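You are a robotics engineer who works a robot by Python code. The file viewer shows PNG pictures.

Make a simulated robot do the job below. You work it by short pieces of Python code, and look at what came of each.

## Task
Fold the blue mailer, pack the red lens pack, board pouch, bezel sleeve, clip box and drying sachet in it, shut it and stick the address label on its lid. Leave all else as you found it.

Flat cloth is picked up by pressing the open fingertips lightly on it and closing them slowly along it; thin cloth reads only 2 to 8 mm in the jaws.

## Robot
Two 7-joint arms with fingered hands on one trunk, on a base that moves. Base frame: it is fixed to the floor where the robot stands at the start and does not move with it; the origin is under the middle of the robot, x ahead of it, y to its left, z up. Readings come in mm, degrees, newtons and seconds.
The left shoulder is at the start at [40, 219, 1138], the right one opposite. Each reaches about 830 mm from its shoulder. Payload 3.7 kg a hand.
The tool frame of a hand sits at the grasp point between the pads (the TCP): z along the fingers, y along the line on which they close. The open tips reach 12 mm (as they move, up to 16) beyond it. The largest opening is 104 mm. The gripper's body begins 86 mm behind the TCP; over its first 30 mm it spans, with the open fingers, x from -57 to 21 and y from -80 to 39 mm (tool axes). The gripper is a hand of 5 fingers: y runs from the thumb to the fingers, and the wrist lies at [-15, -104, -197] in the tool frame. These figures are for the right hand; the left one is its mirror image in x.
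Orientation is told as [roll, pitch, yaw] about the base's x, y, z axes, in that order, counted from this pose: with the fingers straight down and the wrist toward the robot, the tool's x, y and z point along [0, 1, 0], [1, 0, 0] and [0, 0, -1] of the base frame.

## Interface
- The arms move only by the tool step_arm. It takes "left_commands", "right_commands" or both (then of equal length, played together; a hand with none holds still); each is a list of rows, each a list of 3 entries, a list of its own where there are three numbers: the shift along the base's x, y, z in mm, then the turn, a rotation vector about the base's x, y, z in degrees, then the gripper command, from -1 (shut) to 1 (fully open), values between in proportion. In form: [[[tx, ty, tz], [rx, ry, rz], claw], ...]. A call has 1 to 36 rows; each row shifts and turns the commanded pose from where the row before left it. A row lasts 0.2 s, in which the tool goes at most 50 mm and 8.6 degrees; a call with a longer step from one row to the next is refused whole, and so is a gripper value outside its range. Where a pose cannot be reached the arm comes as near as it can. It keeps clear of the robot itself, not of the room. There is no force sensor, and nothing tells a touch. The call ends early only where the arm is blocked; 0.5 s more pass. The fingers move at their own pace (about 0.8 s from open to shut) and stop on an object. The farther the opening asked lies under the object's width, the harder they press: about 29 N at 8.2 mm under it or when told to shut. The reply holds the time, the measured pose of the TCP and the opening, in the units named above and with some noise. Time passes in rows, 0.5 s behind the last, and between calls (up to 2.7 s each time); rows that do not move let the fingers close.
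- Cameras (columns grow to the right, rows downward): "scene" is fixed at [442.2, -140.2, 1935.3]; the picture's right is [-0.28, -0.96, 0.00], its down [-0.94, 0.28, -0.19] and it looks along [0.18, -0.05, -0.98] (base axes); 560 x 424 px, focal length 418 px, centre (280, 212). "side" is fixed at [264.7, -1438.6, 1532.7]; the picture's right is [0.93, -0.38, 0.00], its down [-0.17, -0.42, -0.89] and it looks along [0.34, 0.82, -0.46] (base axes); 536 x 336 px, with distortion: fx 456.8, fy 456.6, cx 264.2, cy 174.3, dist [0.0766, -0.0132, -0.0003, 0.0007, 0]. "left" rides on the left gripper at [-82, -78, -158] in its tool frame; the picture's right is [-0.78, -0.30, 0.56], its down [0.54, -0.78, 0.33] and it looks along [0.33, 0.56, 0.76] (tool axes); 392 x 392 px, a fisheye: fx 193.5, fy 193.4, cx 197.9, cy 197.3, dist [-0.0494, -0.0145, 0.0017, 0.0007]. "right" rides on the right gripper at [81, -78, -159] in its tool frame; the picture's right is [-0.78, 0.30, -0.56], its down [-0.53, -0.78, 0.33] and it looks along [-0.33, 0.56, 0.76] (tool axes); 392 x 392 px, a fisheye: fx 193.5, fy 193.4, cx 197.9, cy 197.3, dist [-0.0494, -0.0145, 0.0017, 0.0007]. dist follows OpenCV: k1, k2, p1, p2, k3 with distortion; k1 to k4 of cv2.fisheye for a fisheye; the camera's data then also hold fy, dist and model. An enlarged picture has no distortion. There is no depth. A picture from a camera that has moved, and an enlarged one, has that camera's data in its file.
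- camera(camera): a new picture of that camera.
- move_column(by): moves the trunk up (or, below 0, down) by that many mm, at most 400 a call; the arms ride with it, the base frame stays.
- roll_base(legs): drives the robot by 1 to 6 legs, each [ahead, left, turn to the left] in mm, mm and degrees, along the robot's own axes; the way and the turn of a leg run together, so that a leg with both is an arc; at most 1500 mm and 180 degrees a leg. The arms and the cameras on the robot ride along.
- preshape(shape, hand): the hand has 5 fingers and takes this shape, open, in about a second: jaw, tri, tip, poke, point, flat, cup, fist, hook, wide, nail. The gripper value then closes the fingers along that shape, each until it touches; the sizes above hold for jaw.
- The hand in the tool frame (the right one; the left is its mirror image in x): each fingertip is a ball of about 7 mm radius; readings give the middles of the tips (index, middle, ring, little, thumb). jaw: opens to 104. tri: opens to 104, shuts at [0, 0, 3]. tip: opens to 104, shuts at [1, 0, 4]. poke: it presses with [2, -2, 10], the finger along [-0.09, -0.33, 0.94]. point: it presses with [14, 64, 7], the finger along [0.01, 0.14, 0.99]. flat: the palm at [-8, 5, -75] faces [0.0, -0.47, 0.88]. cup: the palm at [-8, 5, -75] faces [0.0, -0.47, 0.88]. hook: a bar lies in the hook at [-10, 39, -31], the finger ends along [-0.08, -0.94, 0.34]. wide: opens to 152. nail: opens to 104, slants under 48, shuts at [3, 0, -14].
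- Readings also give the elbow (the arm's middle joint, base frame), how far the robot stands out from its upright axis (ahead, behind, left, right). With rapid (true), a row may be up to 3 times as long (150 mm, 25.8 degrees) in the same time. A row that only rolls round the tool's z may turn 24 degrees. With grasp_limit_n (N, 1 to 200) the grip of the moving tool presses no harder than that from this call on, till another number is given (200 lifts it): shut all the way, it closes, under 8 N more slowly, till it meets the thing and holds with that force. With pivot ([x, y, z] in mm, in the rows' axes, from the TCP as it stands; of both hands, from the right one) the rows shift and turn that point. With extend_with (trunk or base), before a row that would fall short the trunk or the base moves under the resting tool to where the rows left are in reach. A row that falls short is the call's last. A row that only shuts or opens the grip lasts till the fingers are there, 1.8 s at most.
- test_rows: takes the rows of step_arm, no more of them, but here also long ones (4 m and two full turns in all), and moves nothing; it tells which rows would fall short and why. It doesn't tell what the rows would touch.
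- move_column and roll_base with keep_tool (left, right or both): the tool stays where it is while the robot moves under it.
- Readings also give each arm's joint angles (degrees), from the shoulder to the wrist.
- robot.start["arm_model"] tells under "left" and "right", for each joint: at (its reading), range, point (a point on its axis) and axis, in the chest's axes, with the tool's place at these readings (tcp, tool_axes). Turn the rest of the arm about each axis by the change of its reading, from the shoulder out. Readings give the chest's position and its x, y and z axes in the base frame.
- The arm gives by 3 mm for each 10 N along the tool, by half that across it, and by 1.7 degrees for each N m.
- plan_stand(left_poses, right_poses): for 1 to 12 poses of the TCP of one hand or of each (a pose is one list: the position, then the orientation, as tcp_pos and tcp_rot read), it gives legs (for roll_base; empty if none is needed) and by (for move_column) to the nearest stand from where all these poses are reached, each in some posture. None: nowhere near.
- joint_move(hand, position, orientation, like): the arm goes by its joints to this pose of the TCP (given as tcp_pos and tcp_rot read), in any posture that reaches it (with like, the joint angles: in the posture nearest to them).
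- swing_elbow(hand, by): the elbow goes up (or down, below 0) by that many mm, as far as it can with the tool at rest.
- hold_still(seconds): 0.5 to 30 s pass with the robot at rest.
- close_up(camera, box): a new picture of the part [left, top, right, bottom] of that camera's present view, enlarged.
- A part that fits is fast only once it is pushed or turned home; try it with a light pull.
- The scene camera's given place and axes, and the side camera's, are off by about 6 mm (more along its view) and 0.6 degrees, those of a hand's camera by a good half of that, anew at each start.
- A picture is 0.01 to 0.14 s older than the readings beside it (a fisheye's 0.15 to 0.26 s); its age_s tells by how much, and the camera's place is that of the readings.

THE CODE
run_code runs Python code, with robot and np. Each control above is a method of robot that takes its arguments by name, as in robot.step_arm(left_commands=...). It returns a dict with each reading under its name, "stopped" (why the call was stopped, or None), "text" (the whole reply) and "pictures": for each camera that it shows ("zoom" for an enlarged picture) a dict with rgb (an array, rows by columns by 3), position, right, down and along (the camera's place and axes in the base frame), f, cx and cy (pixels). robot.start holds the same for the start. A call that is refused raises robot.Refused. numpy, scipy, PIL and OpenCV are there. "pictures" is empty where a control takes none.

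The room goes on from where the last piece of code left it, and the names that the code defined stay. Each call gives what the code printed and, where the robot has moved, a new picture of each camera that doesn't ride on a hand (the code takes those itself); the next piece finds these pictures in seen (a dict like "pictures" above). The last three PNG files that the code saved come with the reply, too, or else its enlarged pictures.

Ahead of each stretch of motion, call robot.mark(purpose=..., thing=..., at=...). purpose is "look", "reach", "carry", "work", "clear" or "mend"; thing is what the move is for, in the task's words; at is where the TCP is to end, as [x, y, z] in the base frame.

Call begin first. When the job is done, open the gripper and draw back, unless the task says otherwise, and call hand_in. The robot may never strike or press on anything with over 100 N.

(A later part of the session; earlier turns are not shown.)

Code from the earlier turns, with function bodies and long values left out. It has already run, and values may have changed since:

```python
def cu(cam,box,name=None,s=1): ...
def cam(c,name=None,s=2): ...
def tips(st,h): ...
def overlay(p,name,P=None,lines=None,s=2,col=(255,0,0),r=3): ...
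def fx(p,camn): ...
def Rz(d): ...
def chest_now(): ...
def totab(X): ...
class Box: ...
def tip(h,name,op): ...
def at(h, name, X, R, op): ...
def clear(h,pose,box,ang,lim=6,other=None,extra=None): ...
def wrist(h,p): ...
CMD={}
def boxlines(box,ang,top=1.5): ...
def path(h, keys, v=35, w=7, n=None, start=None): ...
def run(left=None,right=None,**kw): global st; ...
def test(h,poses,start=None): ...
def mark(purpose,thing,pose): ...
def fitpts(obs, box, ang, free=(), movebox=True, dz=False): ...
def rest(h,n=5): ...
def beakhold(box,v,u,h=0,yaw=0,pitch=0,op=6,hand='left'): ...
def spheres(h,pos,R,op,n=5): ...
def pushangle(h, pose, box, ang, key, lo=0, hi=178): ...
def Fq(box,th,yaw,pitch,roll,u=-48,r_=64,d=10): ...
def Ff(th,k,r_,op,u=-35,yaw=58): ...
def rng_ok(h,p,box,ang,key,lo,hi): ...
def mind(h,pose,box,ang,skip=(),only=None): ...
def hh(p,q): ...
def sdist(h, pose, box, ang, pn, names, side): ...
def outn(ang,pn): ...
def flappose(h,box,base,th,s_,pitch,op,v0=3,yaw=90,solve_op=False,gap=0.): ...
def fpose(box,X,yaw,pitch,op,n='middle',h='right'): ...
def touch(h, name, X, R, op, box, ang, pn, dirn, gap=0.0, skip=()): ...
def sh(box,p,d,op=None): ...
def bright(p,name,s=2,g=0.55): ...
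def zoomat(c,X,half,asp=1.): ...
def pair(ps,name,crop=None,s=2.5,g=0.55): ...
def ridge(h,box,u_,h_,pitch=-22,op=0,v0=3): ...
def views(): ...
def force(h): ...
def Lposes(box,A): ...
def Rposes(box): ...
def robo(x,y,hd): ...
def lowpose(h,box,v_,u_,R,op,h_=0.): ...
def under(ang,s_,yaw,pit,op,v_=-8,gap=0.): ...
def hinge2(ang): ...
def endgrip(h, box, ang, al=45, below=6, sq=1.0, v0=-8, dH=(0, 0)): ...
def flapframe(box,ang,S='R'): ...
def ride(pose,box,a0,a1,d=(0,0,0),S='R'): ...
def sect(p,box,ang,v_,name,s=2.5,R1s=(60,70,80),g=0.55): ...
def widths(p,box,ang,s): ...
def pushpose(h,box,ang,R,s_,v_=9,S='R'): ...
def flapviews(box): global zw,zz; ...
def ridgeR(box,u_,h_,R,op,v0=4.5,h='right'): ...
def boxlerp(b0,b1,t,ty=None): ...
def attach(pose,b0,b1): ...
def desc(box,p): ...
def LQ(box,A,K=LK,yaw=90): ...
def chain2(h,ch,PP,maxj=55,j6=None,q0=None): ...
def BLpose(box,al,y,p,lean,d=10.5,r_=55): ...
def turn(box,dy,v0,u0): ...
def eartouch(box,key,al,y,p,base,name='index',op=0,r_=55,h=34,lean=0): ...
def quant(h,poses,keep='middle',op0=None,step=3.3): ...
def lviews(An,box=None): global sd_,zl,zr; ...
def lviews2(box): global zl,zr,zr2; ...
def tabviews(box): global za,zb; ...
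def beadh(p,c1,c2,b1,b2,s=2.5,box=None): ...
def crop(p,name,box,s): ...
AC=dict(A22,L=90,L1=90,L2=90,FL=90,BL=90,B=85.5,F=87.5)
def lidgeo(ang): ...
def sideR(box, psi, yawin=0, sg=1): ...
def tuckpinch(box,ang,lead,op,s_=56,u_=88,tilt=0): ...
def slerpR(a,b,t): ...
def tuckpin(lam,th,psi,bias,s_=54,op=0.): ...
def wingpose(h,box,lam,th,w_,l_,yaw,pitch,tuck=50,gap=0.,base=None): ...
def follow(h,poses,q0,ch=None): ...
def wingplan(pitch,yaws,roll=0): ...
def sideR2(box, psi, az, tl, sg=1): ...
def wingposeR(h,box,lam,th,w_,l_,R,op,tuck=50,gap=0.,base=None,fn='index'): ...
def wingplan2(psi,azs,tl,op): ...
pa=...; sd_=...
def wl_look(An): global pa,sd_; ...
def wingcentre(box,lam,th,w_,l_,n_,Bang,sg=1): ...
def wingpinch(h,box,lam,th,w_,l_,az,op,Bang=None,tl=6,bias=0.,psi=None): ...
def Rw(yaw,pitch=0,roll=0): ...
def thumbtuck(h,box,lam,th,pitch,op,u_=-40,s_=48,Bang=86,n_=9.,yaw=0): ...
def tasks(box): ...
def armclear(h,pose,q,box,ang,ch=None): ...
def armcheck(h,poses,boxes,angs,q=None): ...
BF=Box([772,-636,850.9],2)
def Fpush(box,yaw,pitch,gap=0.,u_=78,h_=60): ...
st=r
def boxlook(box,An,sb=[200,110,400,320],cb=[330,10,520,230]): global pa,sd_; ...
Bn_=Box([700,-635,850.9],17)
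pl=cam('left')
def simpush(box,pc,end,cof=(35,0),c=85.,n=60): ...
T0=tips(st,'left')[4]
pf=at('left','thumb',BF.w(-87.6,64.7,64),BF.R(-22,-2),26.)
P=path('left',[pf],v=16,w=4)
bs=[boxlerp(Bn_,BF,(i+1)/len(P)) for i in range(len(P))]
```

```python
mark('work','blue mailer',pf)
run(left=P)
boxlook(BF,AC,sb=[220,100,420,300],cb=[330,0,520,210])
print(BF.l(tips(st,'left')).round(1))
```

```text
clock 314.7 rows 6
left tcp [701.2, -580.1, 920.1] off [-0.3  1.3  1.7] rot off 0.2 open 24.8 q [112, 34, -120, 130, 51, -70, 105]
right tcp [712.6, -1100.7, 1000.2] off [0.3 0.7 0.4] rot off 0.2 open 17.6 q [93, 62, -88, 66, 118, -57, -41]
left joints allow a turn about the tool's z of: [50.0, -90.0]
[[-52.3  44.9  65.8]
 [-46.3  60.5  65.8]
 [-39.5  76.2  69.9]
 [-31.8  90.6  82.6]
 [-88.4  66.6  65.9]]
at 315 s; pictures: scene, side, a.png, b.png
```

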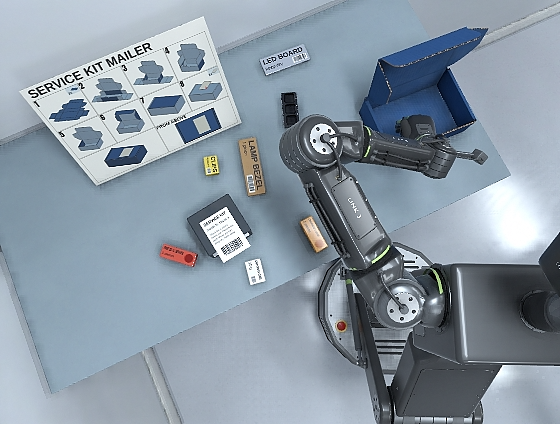

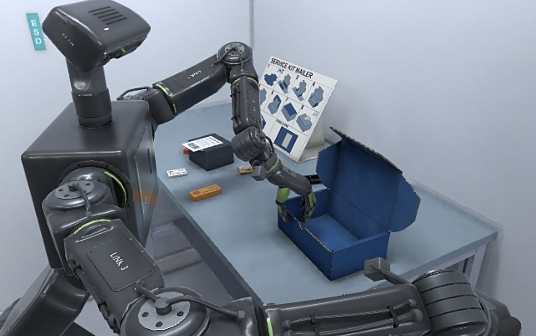

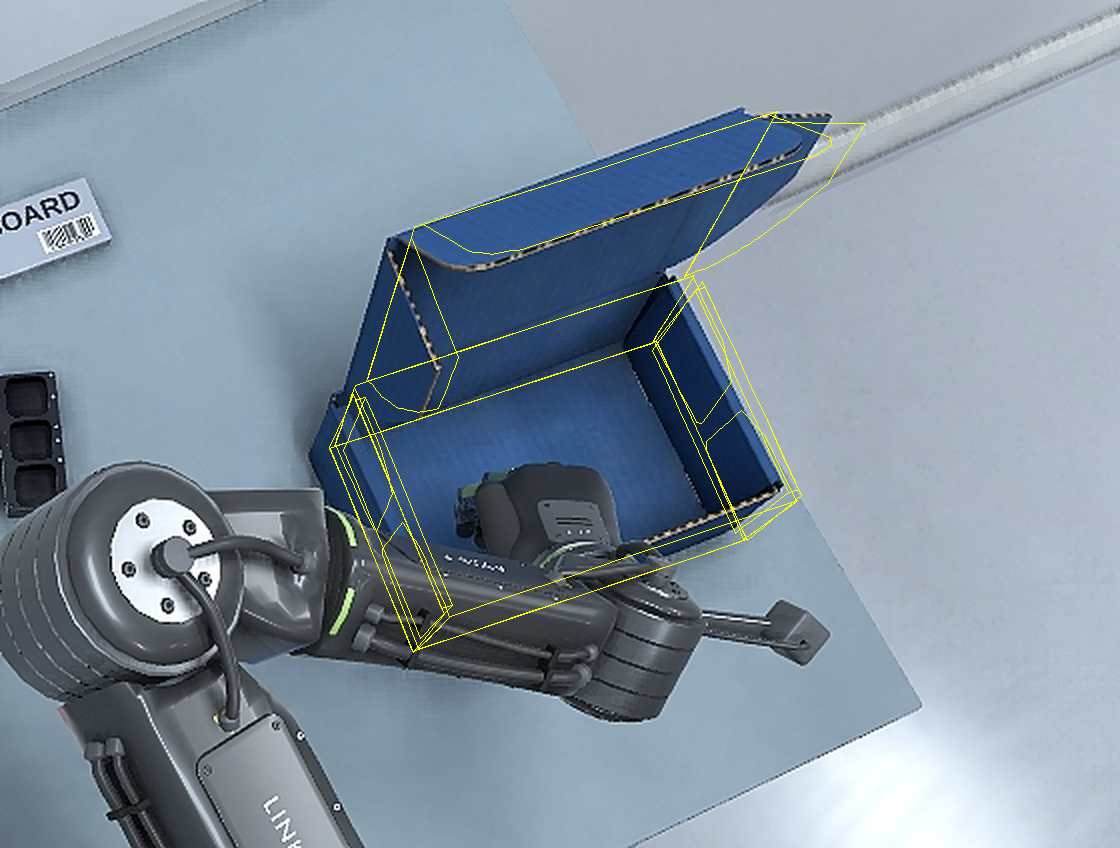

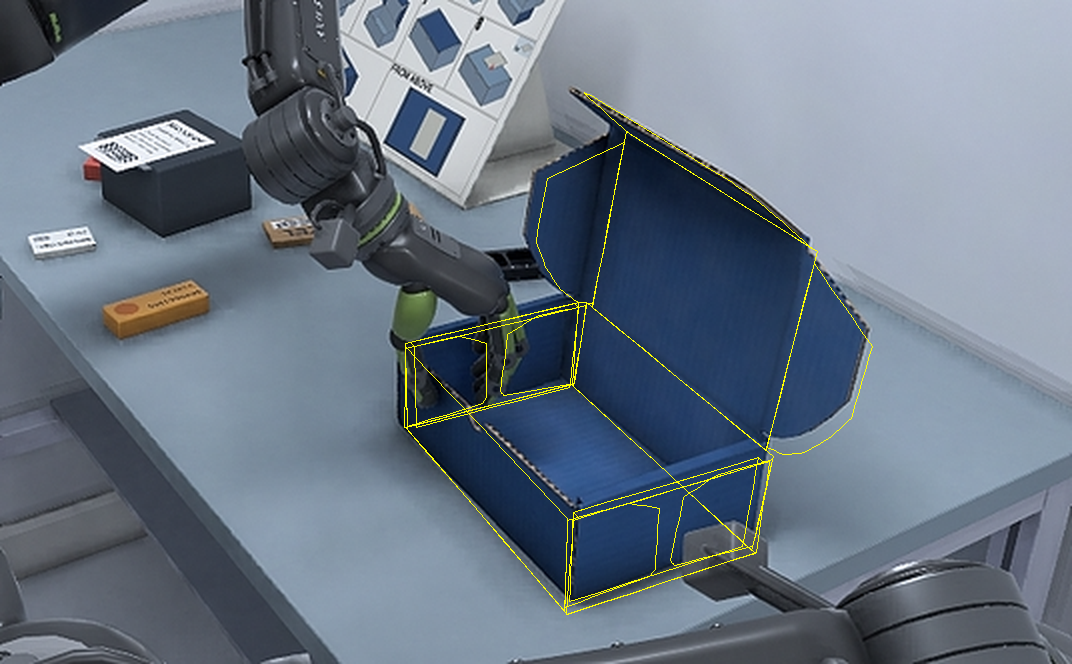

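```python
obs=[(pa,742,108,2,'lid',3),(pa,388,238,2,'lid',2),(pa,831,116,2,'WR',5),(pa,440,366,2,'WL',5),(pa,779,484,2,'F',3),(pa,310,455,2,'L',1),
     (sd_,578,499,2,'F',3),(sd_,809,240,2,'lid',3),(sd_,609,125,2,'lid',2)]
BG,AG=fitpts(obs,BF,AC,free=('WL','WR','lid'))
boxlook(BG,AG,sb=[220,100,420,300],cb=[330,0,520,210])
print(BG.l(tips(st,'left')).round(1))
```

```text
fit [777.9, -623.8, 5.1, 95.7, 5.8, -0.7] res [ 0.6 -0.6 -0.2  1.8  0.  -0.   0.4  1.3 -0.5  1.4 -1.6 -0.3  0.1  5.   1.  -1.5  1.2 -0.8]
[[-56.7  36.1  65.8]
 [-49.9  51.3  65.8]
 [-42.2  66.6  69.9]
 [-33.8  80.5  82.6]
 [-91.6  59.6  65.9]]
at 315 s; pictures: a.png, b.png
```

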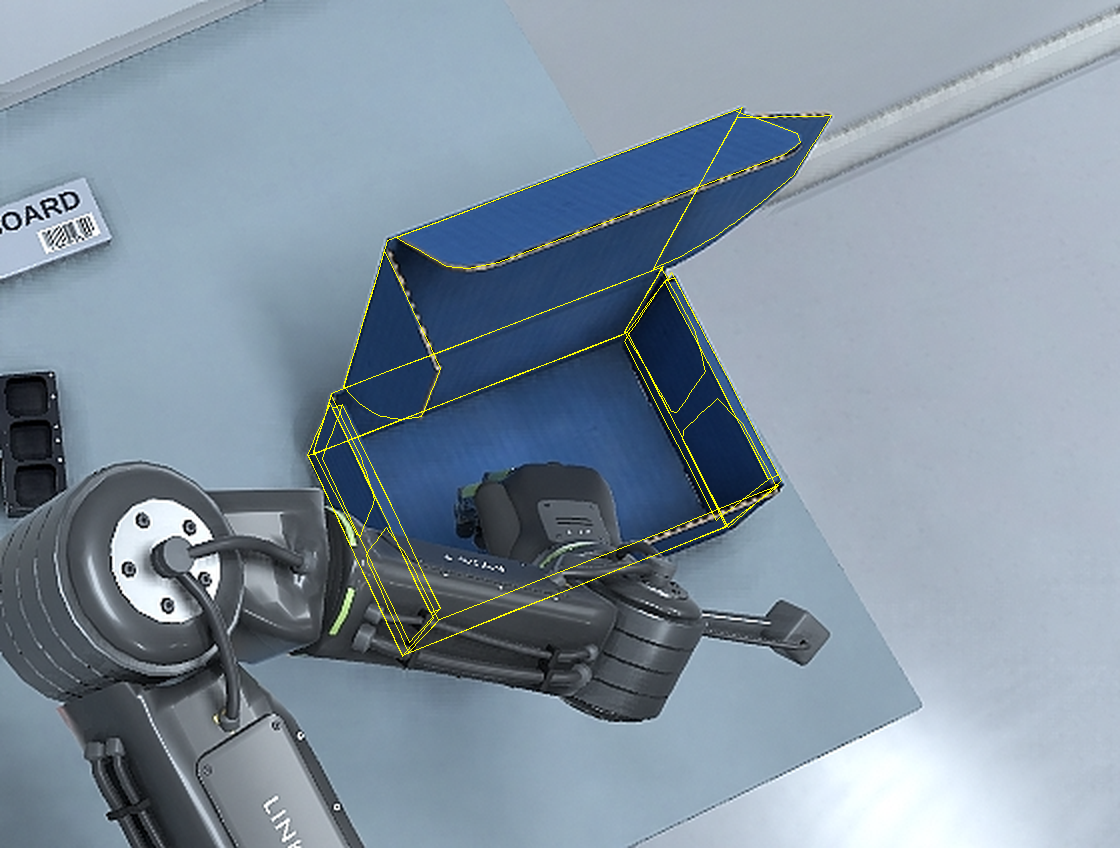

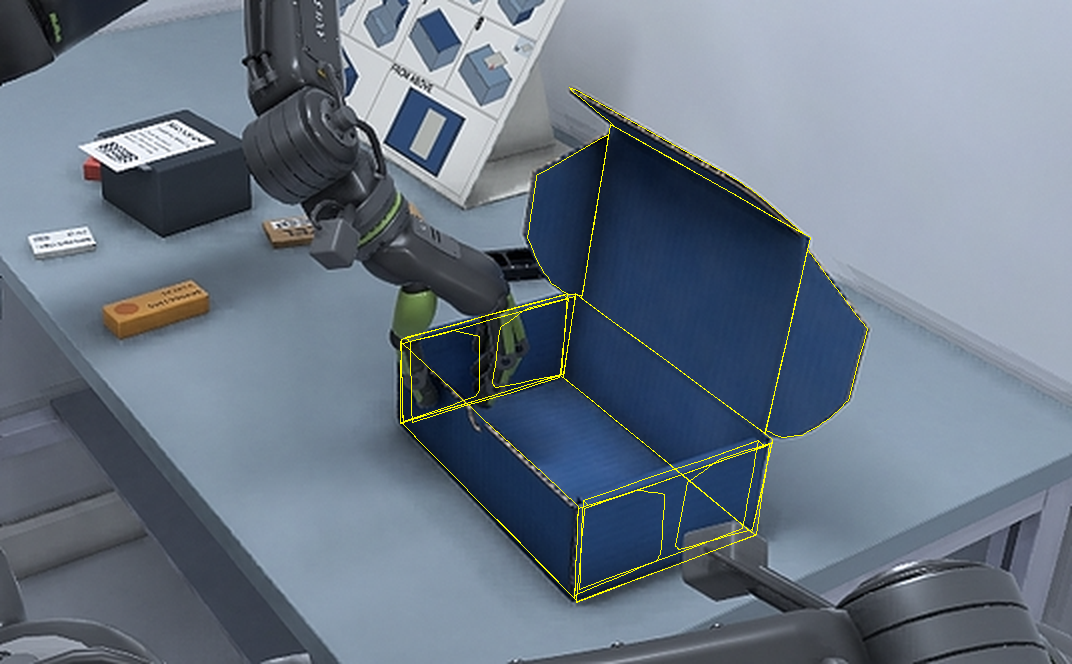

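```python
BG=Box([777.0,-623.8,850.9],5.1); AC.update(WL=95,WR=5,lid=-1)
hl0=sh(BG,CMD['left'],(-3,0,12))
hl1=(BG.w(-64,50,108),BG.R(-22,-3),14.)
hl2=(BG.w(-10,24,82),BG.R(-24,0),6.)
hl3=beakhold(BG,3,20,10,-24,0)
HL=beakhold(BG,3,20,-11,-24,0)
PL=path('left',[(hl0,20),(hl1,30),(hl2,30),(hl3,28),(HL,9)])
print(len(PL))
armcheck('left',PL,[BG]*len(PL),[AC]*len(PL))
W0,an0=wingpinch('right',BG,-6,5,54,90,8,34.,psi=10-15)
for psi in (-5,5,10):
    KK=[wingpinch('right',BG,-6,5,54,90,8,0.,psi=psi),wingpinch('right',BG,12,32,54,90,28,0.,bias=2,psi=12),wingpinch('right',BG,13,50,54,90,40,0.,bias=3,psi=13),wingpinch('right',BG,13,70,54,90,46,0.,bias=3,psi=14)]
    print(psi,[desc(BG,k[0]) for k in KK][0])
def wpush(box,lam,th,w,Bang,az,op=32.,psi=10,n_=7.0):
    X,an=wingcentre(box,lam,th,w,95,n_,Bang,sg=-1)
    return at('right','index',X,sideR2(box,psi,az,6,sg=-1),op),an
KP=[wpush(BG,10,78,55,92,46,22.,14),wpush(BG,1,95,53,89,42,32.,12),wpush(BG,-9,110,51,86,39,32.,9),wpush(BG,-19,126,49,85.5,36,32.,6),wpush(BG,-23,135.5,47.5,85,37,32.,6)]
pre=(KK[0][0][0]-KK[0][0][1][:,2]*55,KK[0][0][1],36.)
allp=[pre]+[k[0] for k in KK]+[k[0] for k in KP]
sc,ch=chain2('right',chest_now(),allp)
print(sc)
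for c,p in zip(ch,allp): print(c[0].round().astype(int).tolist(),c[1].round(),round(c[2]),p[0].round())
for p,a in KK+KP: print(clear('right',p,BG,a,lim=8,other=HL),clear('left',HL,BG,a,lim=15))
```

```text
9
[-73.  49.  89.] [115, 34, -118, 130, 56, -71, 103] margin 14 arm 158 WL [ 659. -266. 1245.] ['F:thumb 4']
[-60.  49. 108.] [117, 34, -118, 128, 59, -71, 102] margin 16 arm 154 tuck [ 654. -263. 1257.] []
[-35.  37.  99.] [115, 34, -118, 121, 60, -67, 96] margin 23 arm 122 tuck [ 659. -269. 1249.] []
[-12.  25.  84.] [112, 32, -118, 114, 61, -64, 91] margin 29 arm 92 tuck [ 665. -278. 1237.] []
[-3. 22. 61.] [109, 32, -119, 112, 58, -62, 92] margin 28 arm 82 WL [ 671. -283. 1221.] []
[ 2. 20. 33.] [104, 31, -119, 110, 54, -61, 93] margin 28 arm 67 WL [ 676. -288. 1201.] []
[ 3. 20. 17.] [102, 31, -120, 109, 51, -61, 94] margin 27 arm 62 WL [ 678. -290. 1191.] ['base:middleN 3', 'table:middleN 6', 'frame:middleN 6']
[ 3. 20.  7.] [101, 30, -120, 108, 50, -60, 94] margin 27 arm 60 WL [ 680. -292. 1183.] ['base:middle -4', 'table:middleN -4', 'frame:middleN -4']
[ 3. 20.  3.] [100, 30, -120, 108, 49, -60, 95] margin 27 arm 60 WL [ 680. -292. 1180.] ['base:middle -8', 'table:middleN -8', 'frame:middleN -8']
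-5 ([85.2, -167.3, 167.2], [84.0, 5.0, -8.0], 0)
5 ([85.1, -167.2, 167.2], [84.0, -5.0, -8.0], 0)
10 ([85.1, -167.2, 167.2], [84.0, -10.0, -8.0], 0)
22.534812689430538
[65, 10, -4, 25, 99, -75, -12] [ 496. -902. 1030.] 23 [ 873. -837. 1024.]
[57, 4, -1, 40, 92, -71, -4] [ 490. -869.  988.] 27 [ 877. -783. 1018.]
[29, 3, 1, 89, 73, -54, 20] [ 392. -829.  875.] 26 [ 817. -778. 1010.]
[20, 5, -6, 102, 56, -39, 36] [ 349. -822.  852.] 28 [ 802. -767. 1007.]
[16, 7, -13, 108, 37, -31, 55] [ 325. -828.  845.] 28 [ 791. -751. 1004.]
[14, 7, -14, 111, 35, -31, 56] [ 315. -824.  841.] 29 [ 780. -744. 1003.]
[18, 6, -15, 109, 39, -34, 55] [ 336. -822.  847.] 29 [ 791. -725. 1012.]
[23, 4, -16, 104, 40, -38, 56] [ 365. -820.  858.] 27 [ 813. -710. 1020.]
[28, 2, -16, 98, 44, -40, 55] [ 391. -816.  871.] 25 [ 836. -697. 1024.]
[29, 0, -17, 95, 41, -38, 56] [ 399. -808.  874.] 23 [ 849. -689. 1022.]
['WR:index -4'] ['base:middle -8', 'table:middleN -8', 'frame:middleN -8']
['WR:index -3'] ['base:middle -8', 'table:middleN -8', 'frame:middleN -8']
['WR:index -5'] ['base:middle -8', 'table:middleN -8', 'frame:middleN -8']
['WR:index -7'] ['base:middle -8', 'table:middleN -8', 'frame:middleN -8']
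['WR:index -2'] ['base:middle -8', 'table:middleN -8', 'frame:middleN -8']
['WR:index -2'] ['base:middle -8', 'table:middleN -8', 'frame:middleN -8']
['WR:indexN -2'] ['base:middle -8', 'table:middleN -8', 'frame:middleN -8']
['WR:middle -4'] ['base:middle -8', 'table:middleN -8', 'frame:middleN -8']
['WR:middle -5'] ['base:middle -8', 'table:middleN -8', 'frame:middleN -8']
at 315 s; pictures: none, as the robot has not moved
```

```python
k0,_=wingpinch('right',BG,-6,5,54,90,8,36.,psi=2)
pre=(k0[0]-k0[1][:,2]*50,k0[1],36.)
PR=path('right',[(pre,35,8)])
print(len(PR))
for p,f in zip(PR,follow('right',PR,st['right_joint angles'])): print(p[0].round(),f,wrist('right',p).round(),clear('right',p,BG,AC,lim=25))
test('right',PR)
test('right',PR+path('right',[k0]+[k[0] for k in KK[1:]]+[k[0] for k in KP],start=pre))
test('left',PL)
```

```text
11
[  727. -1077.  1002.] ([90, 58, -83, 61, 121, -61, -39], 43) [  608. -1158.  1173.] []
[  742. -1053.  1004.] ([89, 54, -83, 57, 125, -62, -35], 39) [  626. -1152.  1167.] []
[  756. -1028.  1006.] ([88, 51, -82, 53, 129, -64, -32], 35) [  644. -1146.  1159.] []
[  771. -1004.  1008.] ([87, 47, -81, 49, 134, -65, -29], 30) [  661. -1140.  1147.] []
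[ 786. -979. 1011.] ([85, 44, -80, 46, 138, -66, -26], 26) [  677. -1131.  1133.] []
[ 800. -955. 1013.] ([83, 40, -79, 42, 143, -66, -24], 21) [  693. -1120.  1117.] []
[ 815. -930. 1015.] ([82, 37, -78, 39, 147, -66, -21], 17) [  708. -1107.  1100.] []
[ 830. -906. 1017.] ([80, 33, -76, 37, 151, -65, -18], 13) [  722. -1090.  1081.] []
[ 845. -881. 1019.] ([78, 30, -75, 34, 155, -64, -15], 9) [  735. -1071.  1062.] []
[ 859. -857. 1021.] ([76, 26, -73, 32, 158, -63, -13], 6) [  748. -1049.  1043.] []
[ 874. -832. 1023.] ([74, 22, -72, 30, 162, -61, -11], 2) [  760. -1024.  1025.] []
every row is in reach
right fingertips at the last pose, as now bent (base frame): [[891.0, -826.0, 1030.0], [892.0, -828.0, 1013.0], [893.0, -834.0, 998.0], [895.0, -848.0, 983.0], [856.0, -826.0, 1023.0]]
every row is in reach
right fingertips at the last pose, as now bent (base frame): [[865.0, -692.0, 1030.0], [866.0, -694.0, 1013.0], [865.0, -700.0, 998.0], [860.0, -714.0, 983.0], [835.0, -675.0, 1020.0]]
every row is in reach
left fingertips at the last pose, as now bent (base frame): [[795.0, -615.0, 850.0], [801.0, -599.0, 850.0], [807.0, -584.0, 854.0], [814.0, -570.0, 866.0], [758.0, -596.0, 851.0]]
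at 315 s; pictures: scene, side
```

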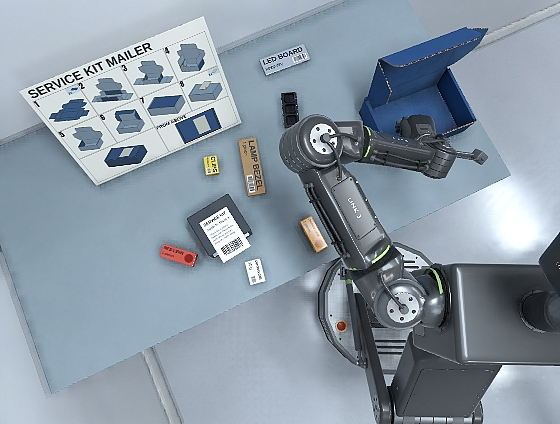

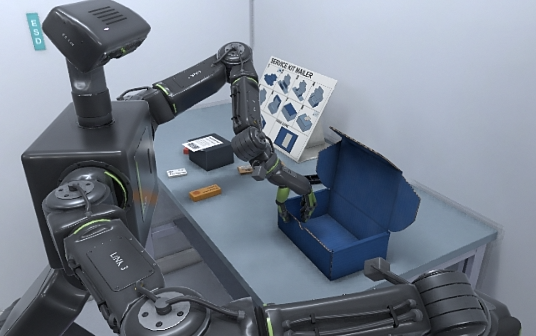

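```python
mark('reach','right lid wing of the mailer',pre)
PL=quant('left',path('left',[(hl0,20),(hl1,30),(hl2,30),(hl3,28),(HL,9)],n=11),keep=None)
PRq=quant('right',PR,keep=None)
run(left=PL,right=PRq)
print(force('left').round(),force('right').round())
boxlook(BG,AC,sb=[220,100,420,300],cb=[330,0,550,210])
pr=cam('right'); overlay(pr,'c.png',lines=boxlines(BG,AC,0),s=2.5)
print(BG.l(tips(st,'right')).round(1))
```

```text
clock 318.1 rows 11
left tcp [780.2, -603.7, 864.6] off [ 2.  -0.1 10.7] rot off 0.8 open 8.6 q [104, 30, -122, 109, 51, -58, 96]
right tcp [873.7, -831.3, 1024.0] off [-0.3  1.2  0.7] rot off 0.1 open 31.1 q [69, 21, -52, 33, 141, -62, -4]
left joints allow a turn about the tool's z of: [40.0, -120.0]
right joints allow a turn about the tool's z of: [50.0, -10.0]
[13. -1. 36.] [-2.  4.  5.]
[[ 101.2 -214.4  179.4]
 [ 101.3 -216.6  162.5]
 [ 102.3 -221.1  147.2]
 [ 102.9 -235.3  131.8]
 [  53.7 -209.1  171.6]]
at 318 s; pictures: scene, side, a.png, b.png, c.png
```

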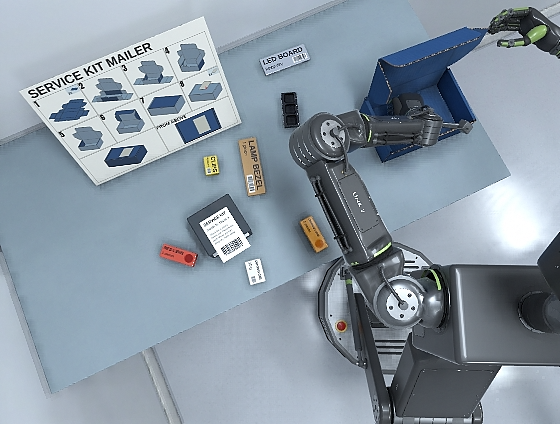

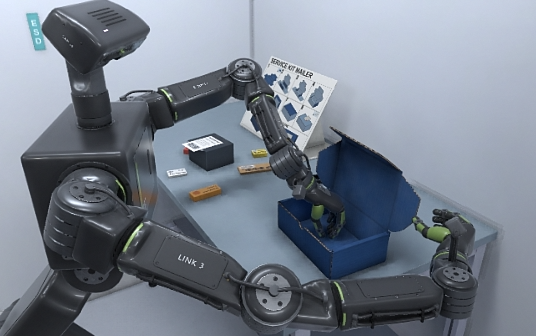

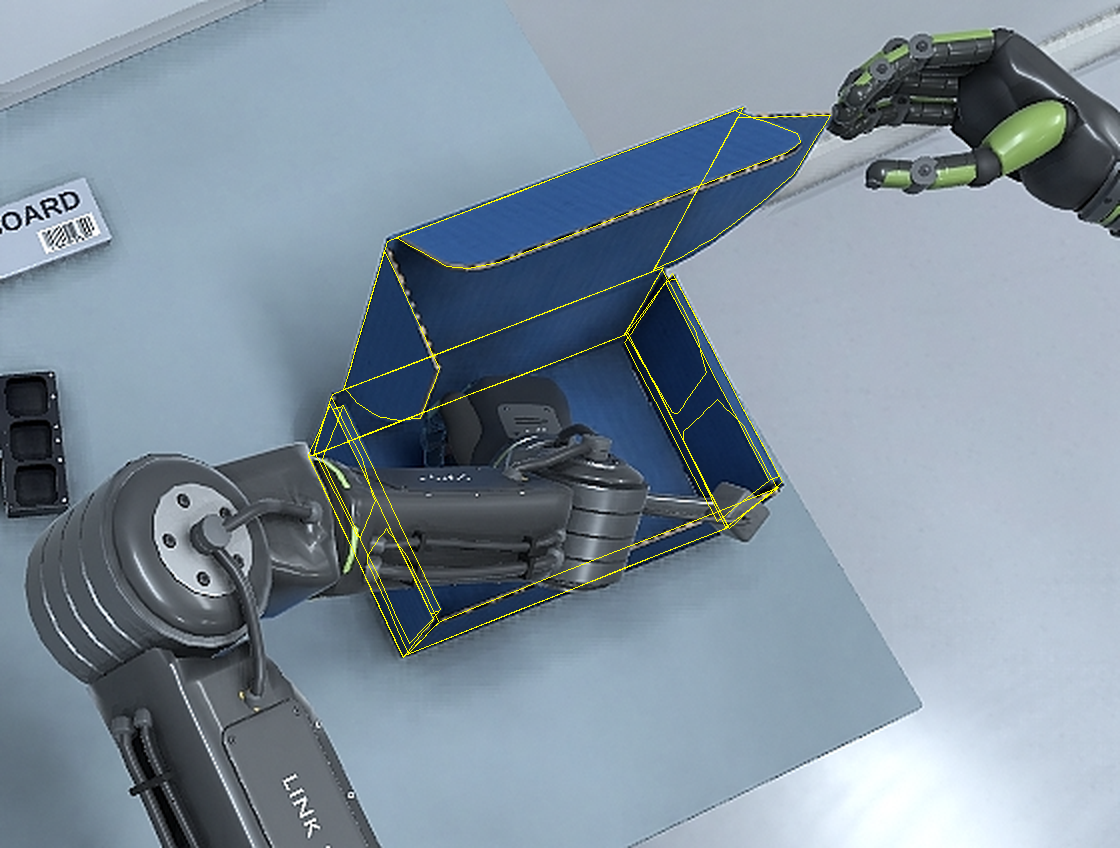

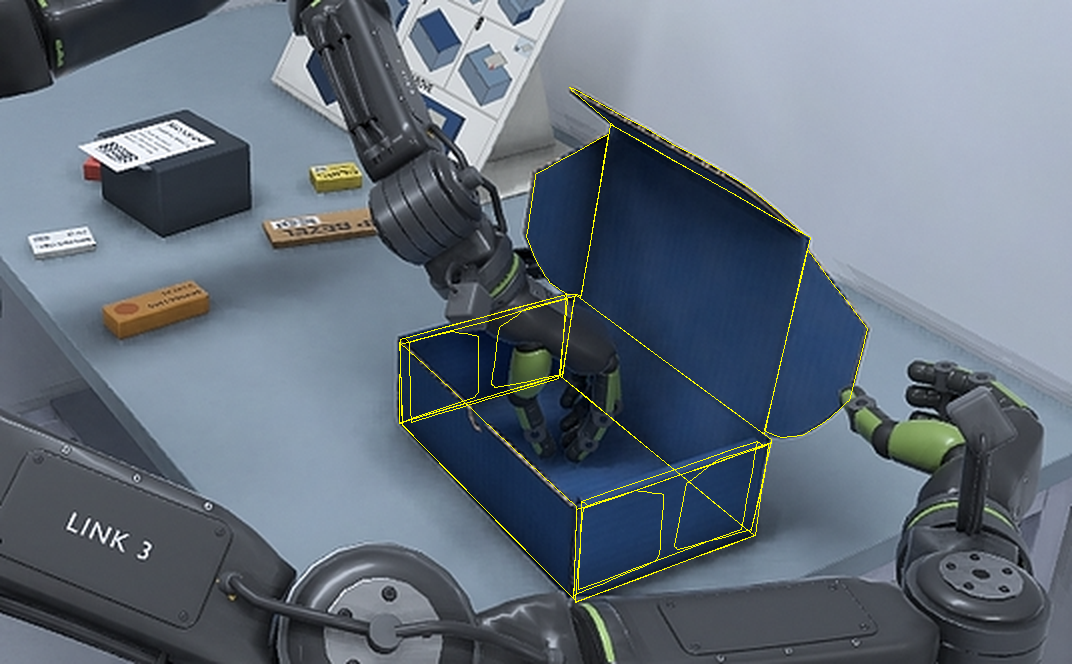

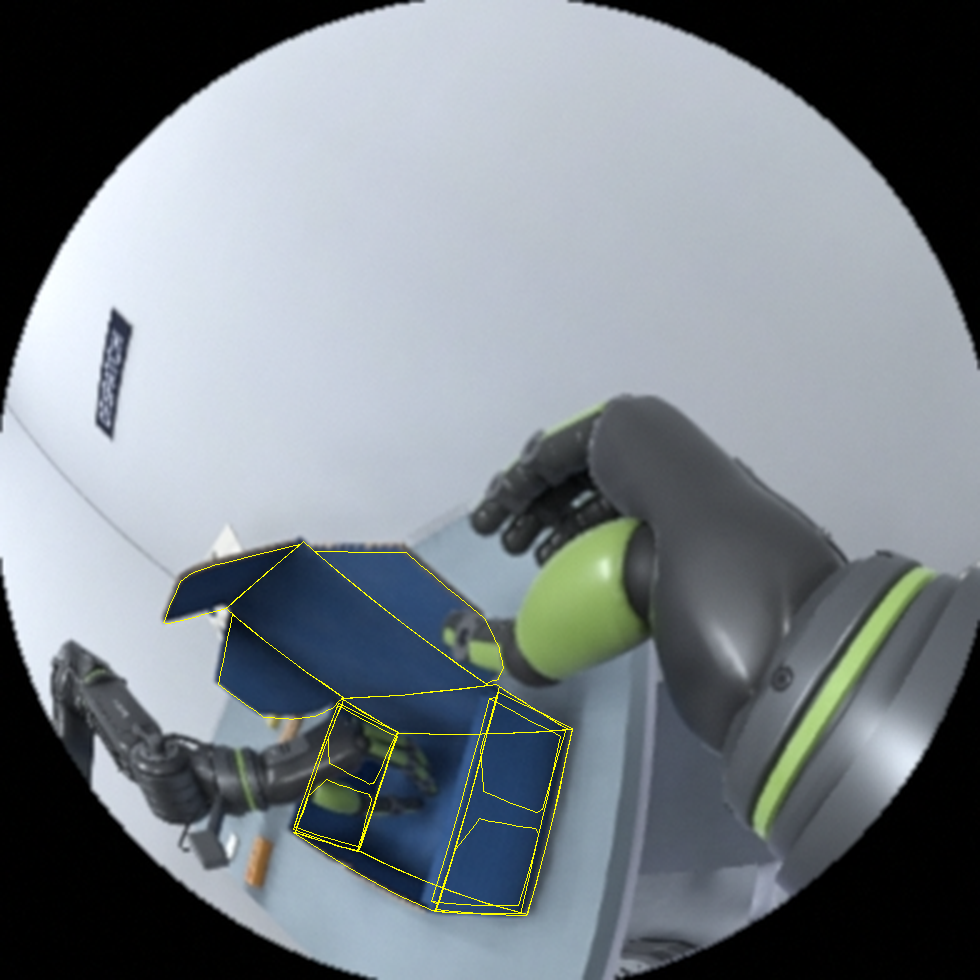

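```python
k0,a0=wingpinch('right',BG,-6,5,54,90,8,32.,psi=3)
k1=(k0[0],k0[1],0.)
KK=[wingpinch('right',BG,12,32,54,90,28,0.,bias=2,psi=11),wingpinch('right',BG,13,50,54,90,40,0.,bias=3,psi=13),wingpinch('right',BG,13,70,54,90,46,0.,bias=3,psi=14)]
P1=path('right',[(k0,18)]); P1=[(p[0],p[1],CMD['right'][2]) for p in P1]
P2=path('right',[(k[0],10,4) for k in KK],start=k1)
print(len(P1),len(P2),CMD['right'][2])
for p in P1: print(clear('right',p,BG,AC,lim=15))
test('right',P1+[k1]+P2)
for f in follow('right',P1+P2,st['right_joint angles']): print(f)
```

```text
3 11 33.09090909090909
[]
['WR:index 10']
['WR:index 9']
every row is in reach
right fingertips at the last pose, as now bent (base frame): [[810.0, -759.0, 1016.0], [812.0, -763.0, 1000.0], [812.0, -770.0, 985.0], [807.0, -784.0, 971.0], [775.0, -730.0, 999.0]]
([69, 21, -54, 35, 144, -60, -5], 20)
([67, 21, -53, 39, 142, -57, -4], 22)
([65, 21, -52, 43, 140, -54, -3], 24)
([61, 25, -50, 54, 138, -47, -1], 26)
([56, 29, -49, 64, 135, -40, 1], 29)
([52, 31, -47, 71, 132, -34, 4], 32)
([49, 33, -45, 78, 128, -28, 7], 36)
([45, 35, -44, 84, 121, -22, 12], 43)
([42, 36, -43, 89, 111, -17, 20], 53)
([44, 40, -50, 94, 101, -7, 33], 50)
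([54, 45, -69, 98, 126, 10, 16], 38)
([60, 47, -79, 102, 131, 20, 14], 33)
([59, 46, -78, 105, 137, 27, 5], 27)
([57, 45, -78, 109, 141, 33, -1], 23)
at 318 s; pictures: scene, side
```

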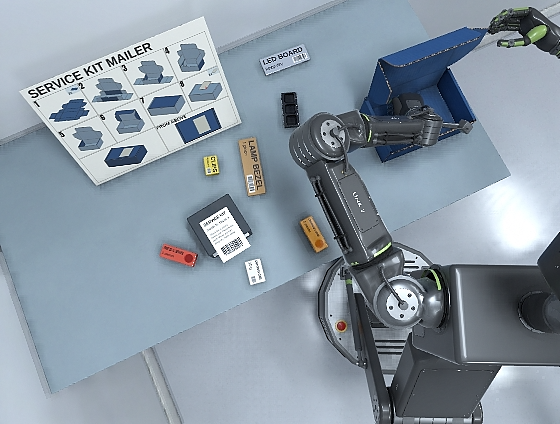

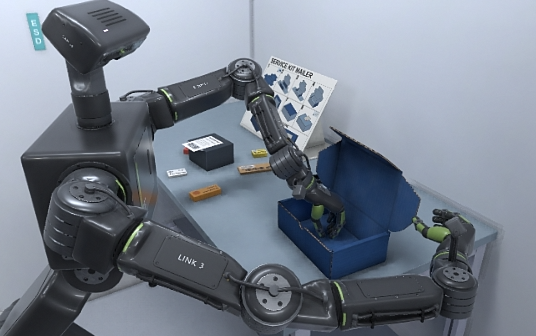

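```python
mark('work','right lid wing of the mailer',KK[-1][0])
ok=run(right=P1+[k1,k1],grasp_limit_n=18)
print(st['right_opening'],(force('right')@Rz(BG.yaw)).round(),BG.l(tips(st,'right')).round(1))
if ok and 0.5<st['right_opening']<8 or ok and st['right_opening']<=0.5:
    run(right=P2)
def wr_look(An,box=None):
    global pa,sd_
    box=box or BG
    print((force('right')@Rz(box.yaw)).round(),(force('left')@Rz(box.yaw)).round(),box.l(tips(st,'right')).round(1))
    pa=fx(cu('scene',[345,0,535,190]),'scene'); overlay(pa,'a.png',lines=boxlines(box,An,0),s=2)
    sd_=fx(cu('side',[270,110,450,290]),'side'); overlay(sd_,'b.png',lines=boxlines(box,An,0),s=2)
wr_look(KK[-1][1])
```

```text
clock 321.3 rows 5
left tcp [778.4, -604.9, 862.8] off [ 0.2 -1.3  8.9] rot off 0.8 open 6.1 q [103, 30, -122, 109, 50, -58, 96]
right tcp [875.9, -779.6, 1018.8] off [-0.8  3.2  0.7] rot off 0.4 open 0.0 q [65, 21, -52, 44, 139, -53, -2]
right joints allow a turn about the tool's z of: [70.0, -20.0]
0.0 [-5. 12.  6.] [[  90.5 -160.4  169.2]
 [  89.2 -163.8  156.4]
 [  86.9 -167.8  139.8]
 [  86.6 -181.3  126.6]
 [  78.6 -160.4  167.5]]
clock 324.1 rows 11
left tcp [778.5, -605.8, 864.1] off [ 0.3 -2.2 10.2] rot off 0.7 open 5.5 q [103, 30, -122, 109, 50, -58, 96]
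right tcp [791.1, -755.5, 1005.4] off [ 0.4 -4.4  1. ] rot off 1.1 open 0.0 q [58, 45, -80, 109, 142, 35, -1]
right joints allow a turn about the tool's z of: [20.0, -270.0]
[  7. -23.   5.] [  1. -15.  34.] [[   9.6 -131.4  164.8]
 [   8.6 -135.6  145. ]
 [   4.2 -139.3  128.4]
 [  -1.9 -152.4  114.5]
 [   0.3 -125.4  154.5]]
at 324 s; pictures: scene, side, a.png, b.png
```

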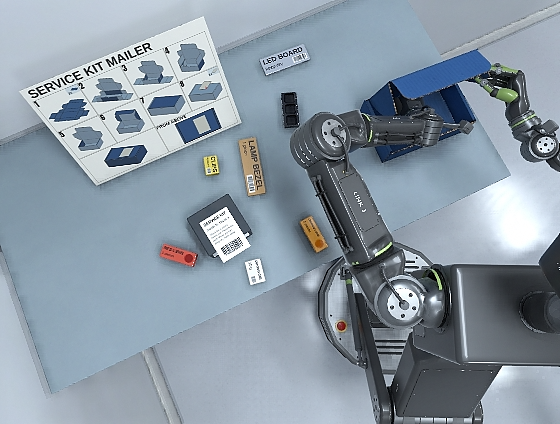

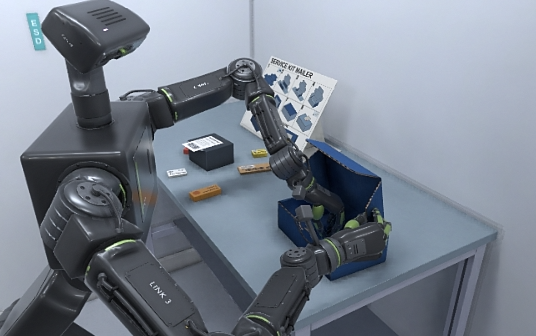

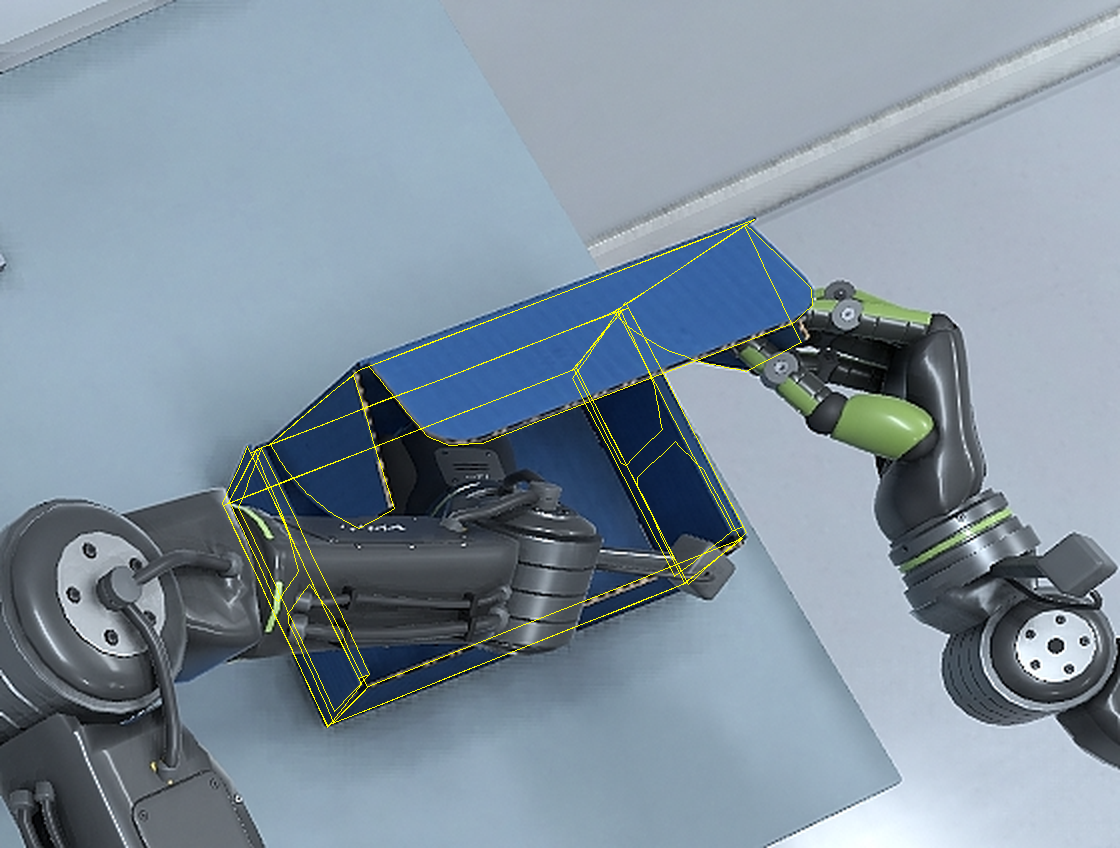

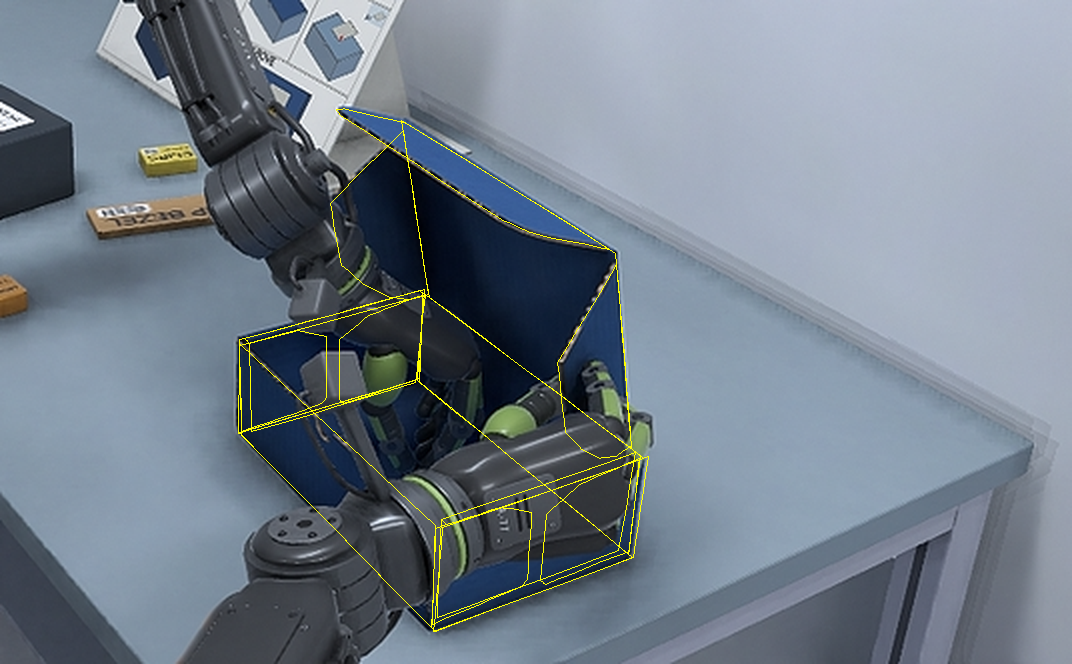

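```python
KP=[wpush(BG,10,78,55,92,46,22.,14),wpush(BG,1,95,53,89,42,32.,12),wpush(BG,-9,110,51,86,39,32.,9),wpush(BG,-19,126,49,85.5,36,32.,6),wpush(BG,-23,135.5,47.5,85,37,32.,6)]
def tipsof(h,p): return np.array([p[0]+p[1]@tip(h,n,p[2]) for n in ('index','middle','ring','little','thumb')])
print(BG.l(tipsof('right',CMD['right'])).round(1)[[0,1,4]].tolist())
for p,a in KP: print(BG.l(tipsof('right',p)).round(1)[[0,1,4]].tolist(),clear('right',p,BG,a,lim=10,other=HL))
P3=path('right',[(k[0],9,4) for k in KP]); P3=quant('right',P3,keep='index')
print(len(P3))
for p in P3: print(BG.l(tipsof('right',p)).round(1)[[0,1,4]].tolist(),round(p[2]))
test('right',P3)
for f in follow('right',P3,st['right_joint angles']): print(f)
```

```text
[[9.5, -128.7, 160.6], [11.0, -132.9, 144.2], [-0.8, -120.4, 151.3]]
[[6.2, -128.8, 161.4], [7.9, -132.8, 145.0], [-18.6, -105.4, 146.9]] ['WR:index -2']
[[23.3, -112.9, 171.0], [24.9, -116.3, 154.5], [-10.6, -84.5, 155.7]] ['WR:index -2']
[[47.6, -99.6, 178.5], [48.8, -102.4, 161.8], [11.7, -72.6, 165.5]] ['WR:indexN -2']
[[72.7, -87.4, 180.8], [73.3, -89.6, 164.0], [34.9, -61.9, 170.1]] ['WR:middle -4']
[[85.7, -81.5, 179.1], [86.2, -83.8, 162.3], [48.3, -55.4, 168.4]] ['WR:middle -5']
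12
[[5.9, -129.7, 161.0], [7.6, -133.7, 144.6], [-15.8, -109.5, 147.6]] 17
[[8.3, -126.6, 162.4], [10.0, -130.5, 146.0], [-18.8, -101.1, 147.2]] 25
[[14.8, -120.5, 166.4], [16.6, -124.2, 149.9], [-16.3, -92.6, 150.6]] 30
[[22.1, -113.9, 170.5], [23.8, -117.4, 153.9], [-10.1, -86.9, 155.4]] 30
[[28.8, -108.9, 173.3], [30.3, -112.2, 156.7], [-4.1, -82.3, 158.9]] 30
[[36.7, -104.8, 176.0], [38.0, -107.9, 159.3], [3.2, -78.6, 162.3]] 30
[[45.0, -100.9, 178.0], [46.2, -103.8, 161.3], [10.9, -75.1, 165.1]] 30
[[53.2, -96.8, 179.3], [54.2, -99.5, 162.6], [18.4, -71.5, 167.2]] 30
[[61.6, -92.7, 180.3], [62.3, -95.1, 163.5], [26.0, -68.0, 169.1]] 30
[[69.9, -88.7, 180.8], [70.4, -91.0, 163.9], [33.8, -64.5, 170.3]] 30
[[77.9, -85.0, 180.5], [78.4, -87.2, 163.7], [41.9, -60.7, 170.1]] 30
[[85.7, -81.5, 179.1], [86.2, -83.8, 162.3], [50.1, -56.7, 168.7]] 30
every row is in reach
right fingertips at the last pose, as now bent (base frame): [[858.0, -685.0, 1032.0], [855.0, -688.0, 1012.0], [851.0, -691.0, 996.0], [846.0, -705.0, 982.0], [845.0, -681.0, 1024.0]]
([56, 46, -78, 110, 141, 34, -2], 23)
([56, 45, -78, 111, 141, 35, -3], 23)
([57, 44, -78, 110, 143, 33, -3], 21)
([59, 43, -78, 109, 145, 30, -3], 19)
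([60, 42, -78, 107, 148, 29, -4], 16)
([61, 41, -78, 106, 150, 28, -5], 14)
([62, 40, -78, 104, 153, 26, -6], 11)
([63, 39, -78, 102, 155, 24, -7], 9)
([64, 37, -78, 100, 158, 22, -8], 6)
([64, 36, -78, 98, 160, 20, -9], 4)
([65, 34, -78, 96, 161, 20, -10], 3)
([65, 33, -78, 95, 161, 21, -10], 3)
at 324 s; pictures: scene, side
```

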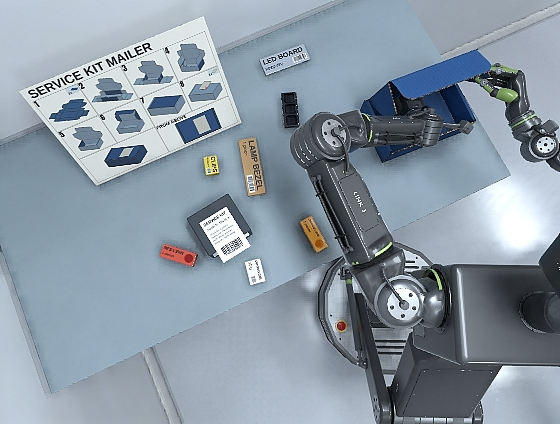

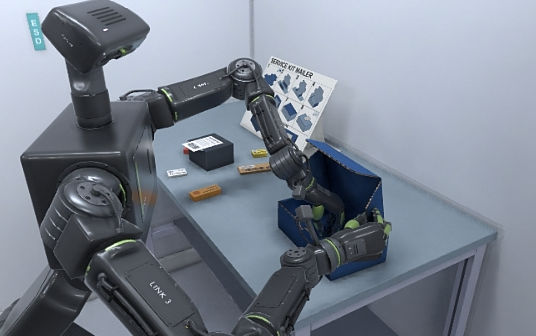

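```python
mark('work','right lid wing of the mailer',P3[-1])
run(right=P3[:10],grasp_limit_n=200)
wr_look(dict(KP[3][1],WR=124,lid=KP[3][1]['lid']+1))
```

```text
clock 326.6 rows 10
left tcp [778.4, -605.6, 864.2] off [ 0.2 -2.  10.3] rot off 0.8 open 5.4 q [103, 30, -122, 109, 50, -58, 96]
right tcp [833.9, -697.7, 1024.7] off [-0.3  1.1  0.9] rot off 0.4 open 30.9 q [70, 36, -85, 99, 156, 23, 0]
right joints allow a turn about the tool's z of: [10.0, -20.0]
[-3.  6.  6.] [  0. -13.  34.] [[  68.   -87.   180.9]
 [  68.8  -90.8  165.7]
 [  68.   -94.9  149.6]
 [  62.8 -108.1  136.6]
 [  33.3  -62.7  171.3]]
at 327 s; pictures: scene, side, a.png, b.png
```

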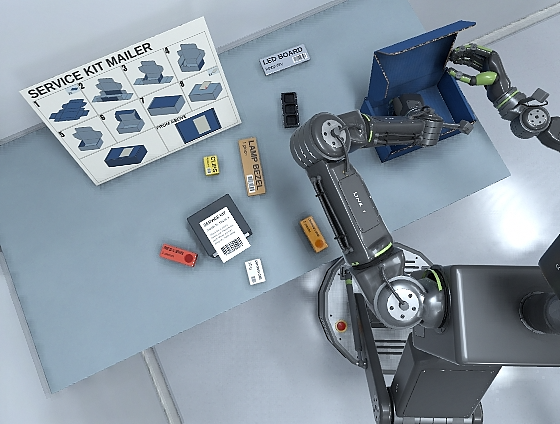

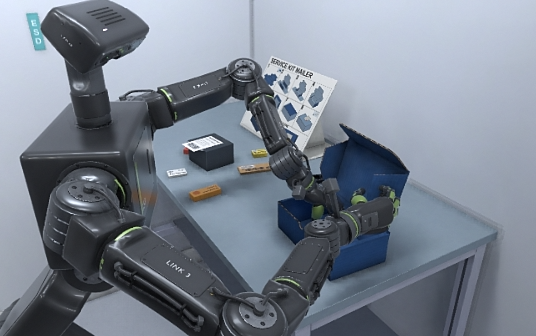

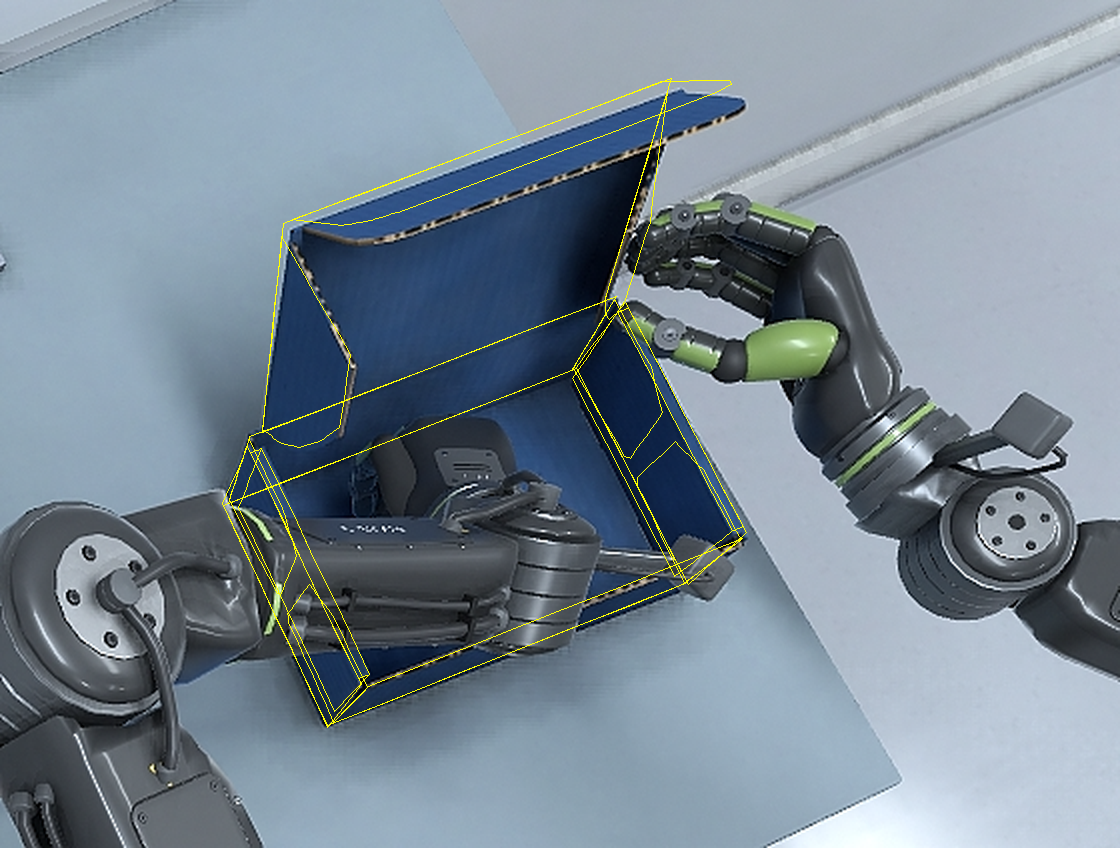

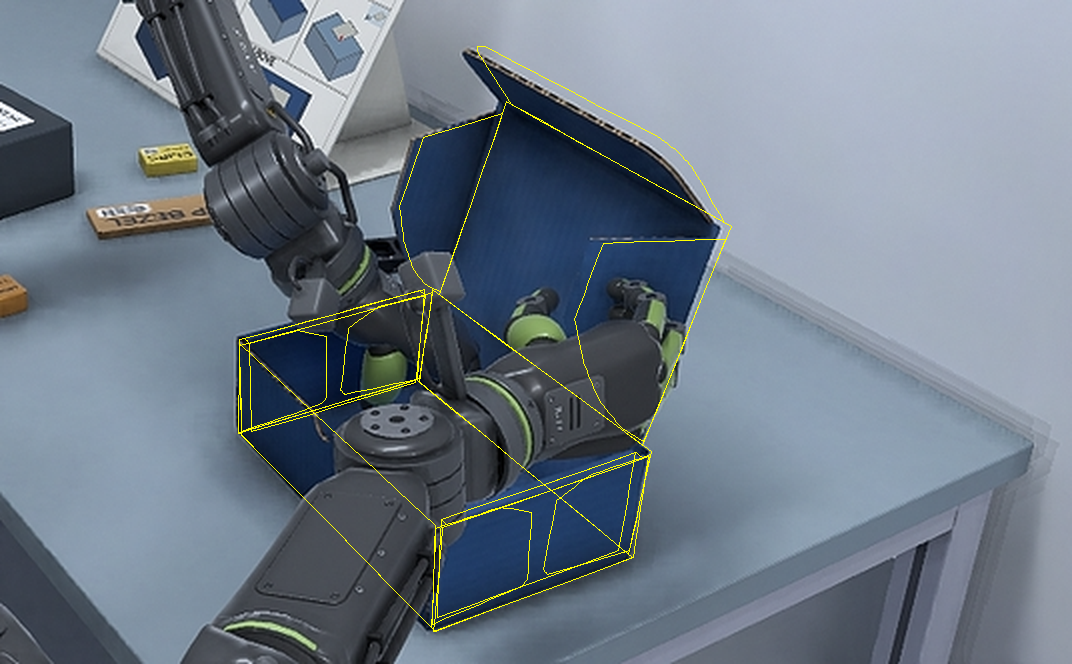

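```python
obs=[(pa,682,90,2,'lid',3),(pa,290,231,2,'lid',2),(sd_,720,227,2,'lid',3),(sd_,499,101,2,'lid',2),(sd_,589,239,2,'WR',5),(pa,629,249,2,'WR',5)]
_,An=fitpts(obs,BG,KP[3][1],free=('lid','WR'),movebox=False); print(An)
z=zoomat('side',BG.w(70,-80,190),30); bright(z,'c.png',2)
```

```text
fit [777.0, -623.8, 5.1, -9.9, 135.3] res [-0.2 -0.3  0.9  2.6  0.2 -0.8 -1.6 -0.2  2.   1.4  0.1 -9.8 -0.   0.  -0.1]
{'F': 87.5, 'B': 85.5, 'WR': np.float64(135.32535476000524), 'R': 90, 'R1': 90, 'R2': 90, 'FR': 90, 'BR': 90, 'BL': 90, 'FL': 90, 'L': 90, 'L1': 90, 'L2': 90, 'WL': 95, 'tuck': 55.0, 'lid': np.float64(-9.873907148873664)}
at 327 s; pictures: c.png
```

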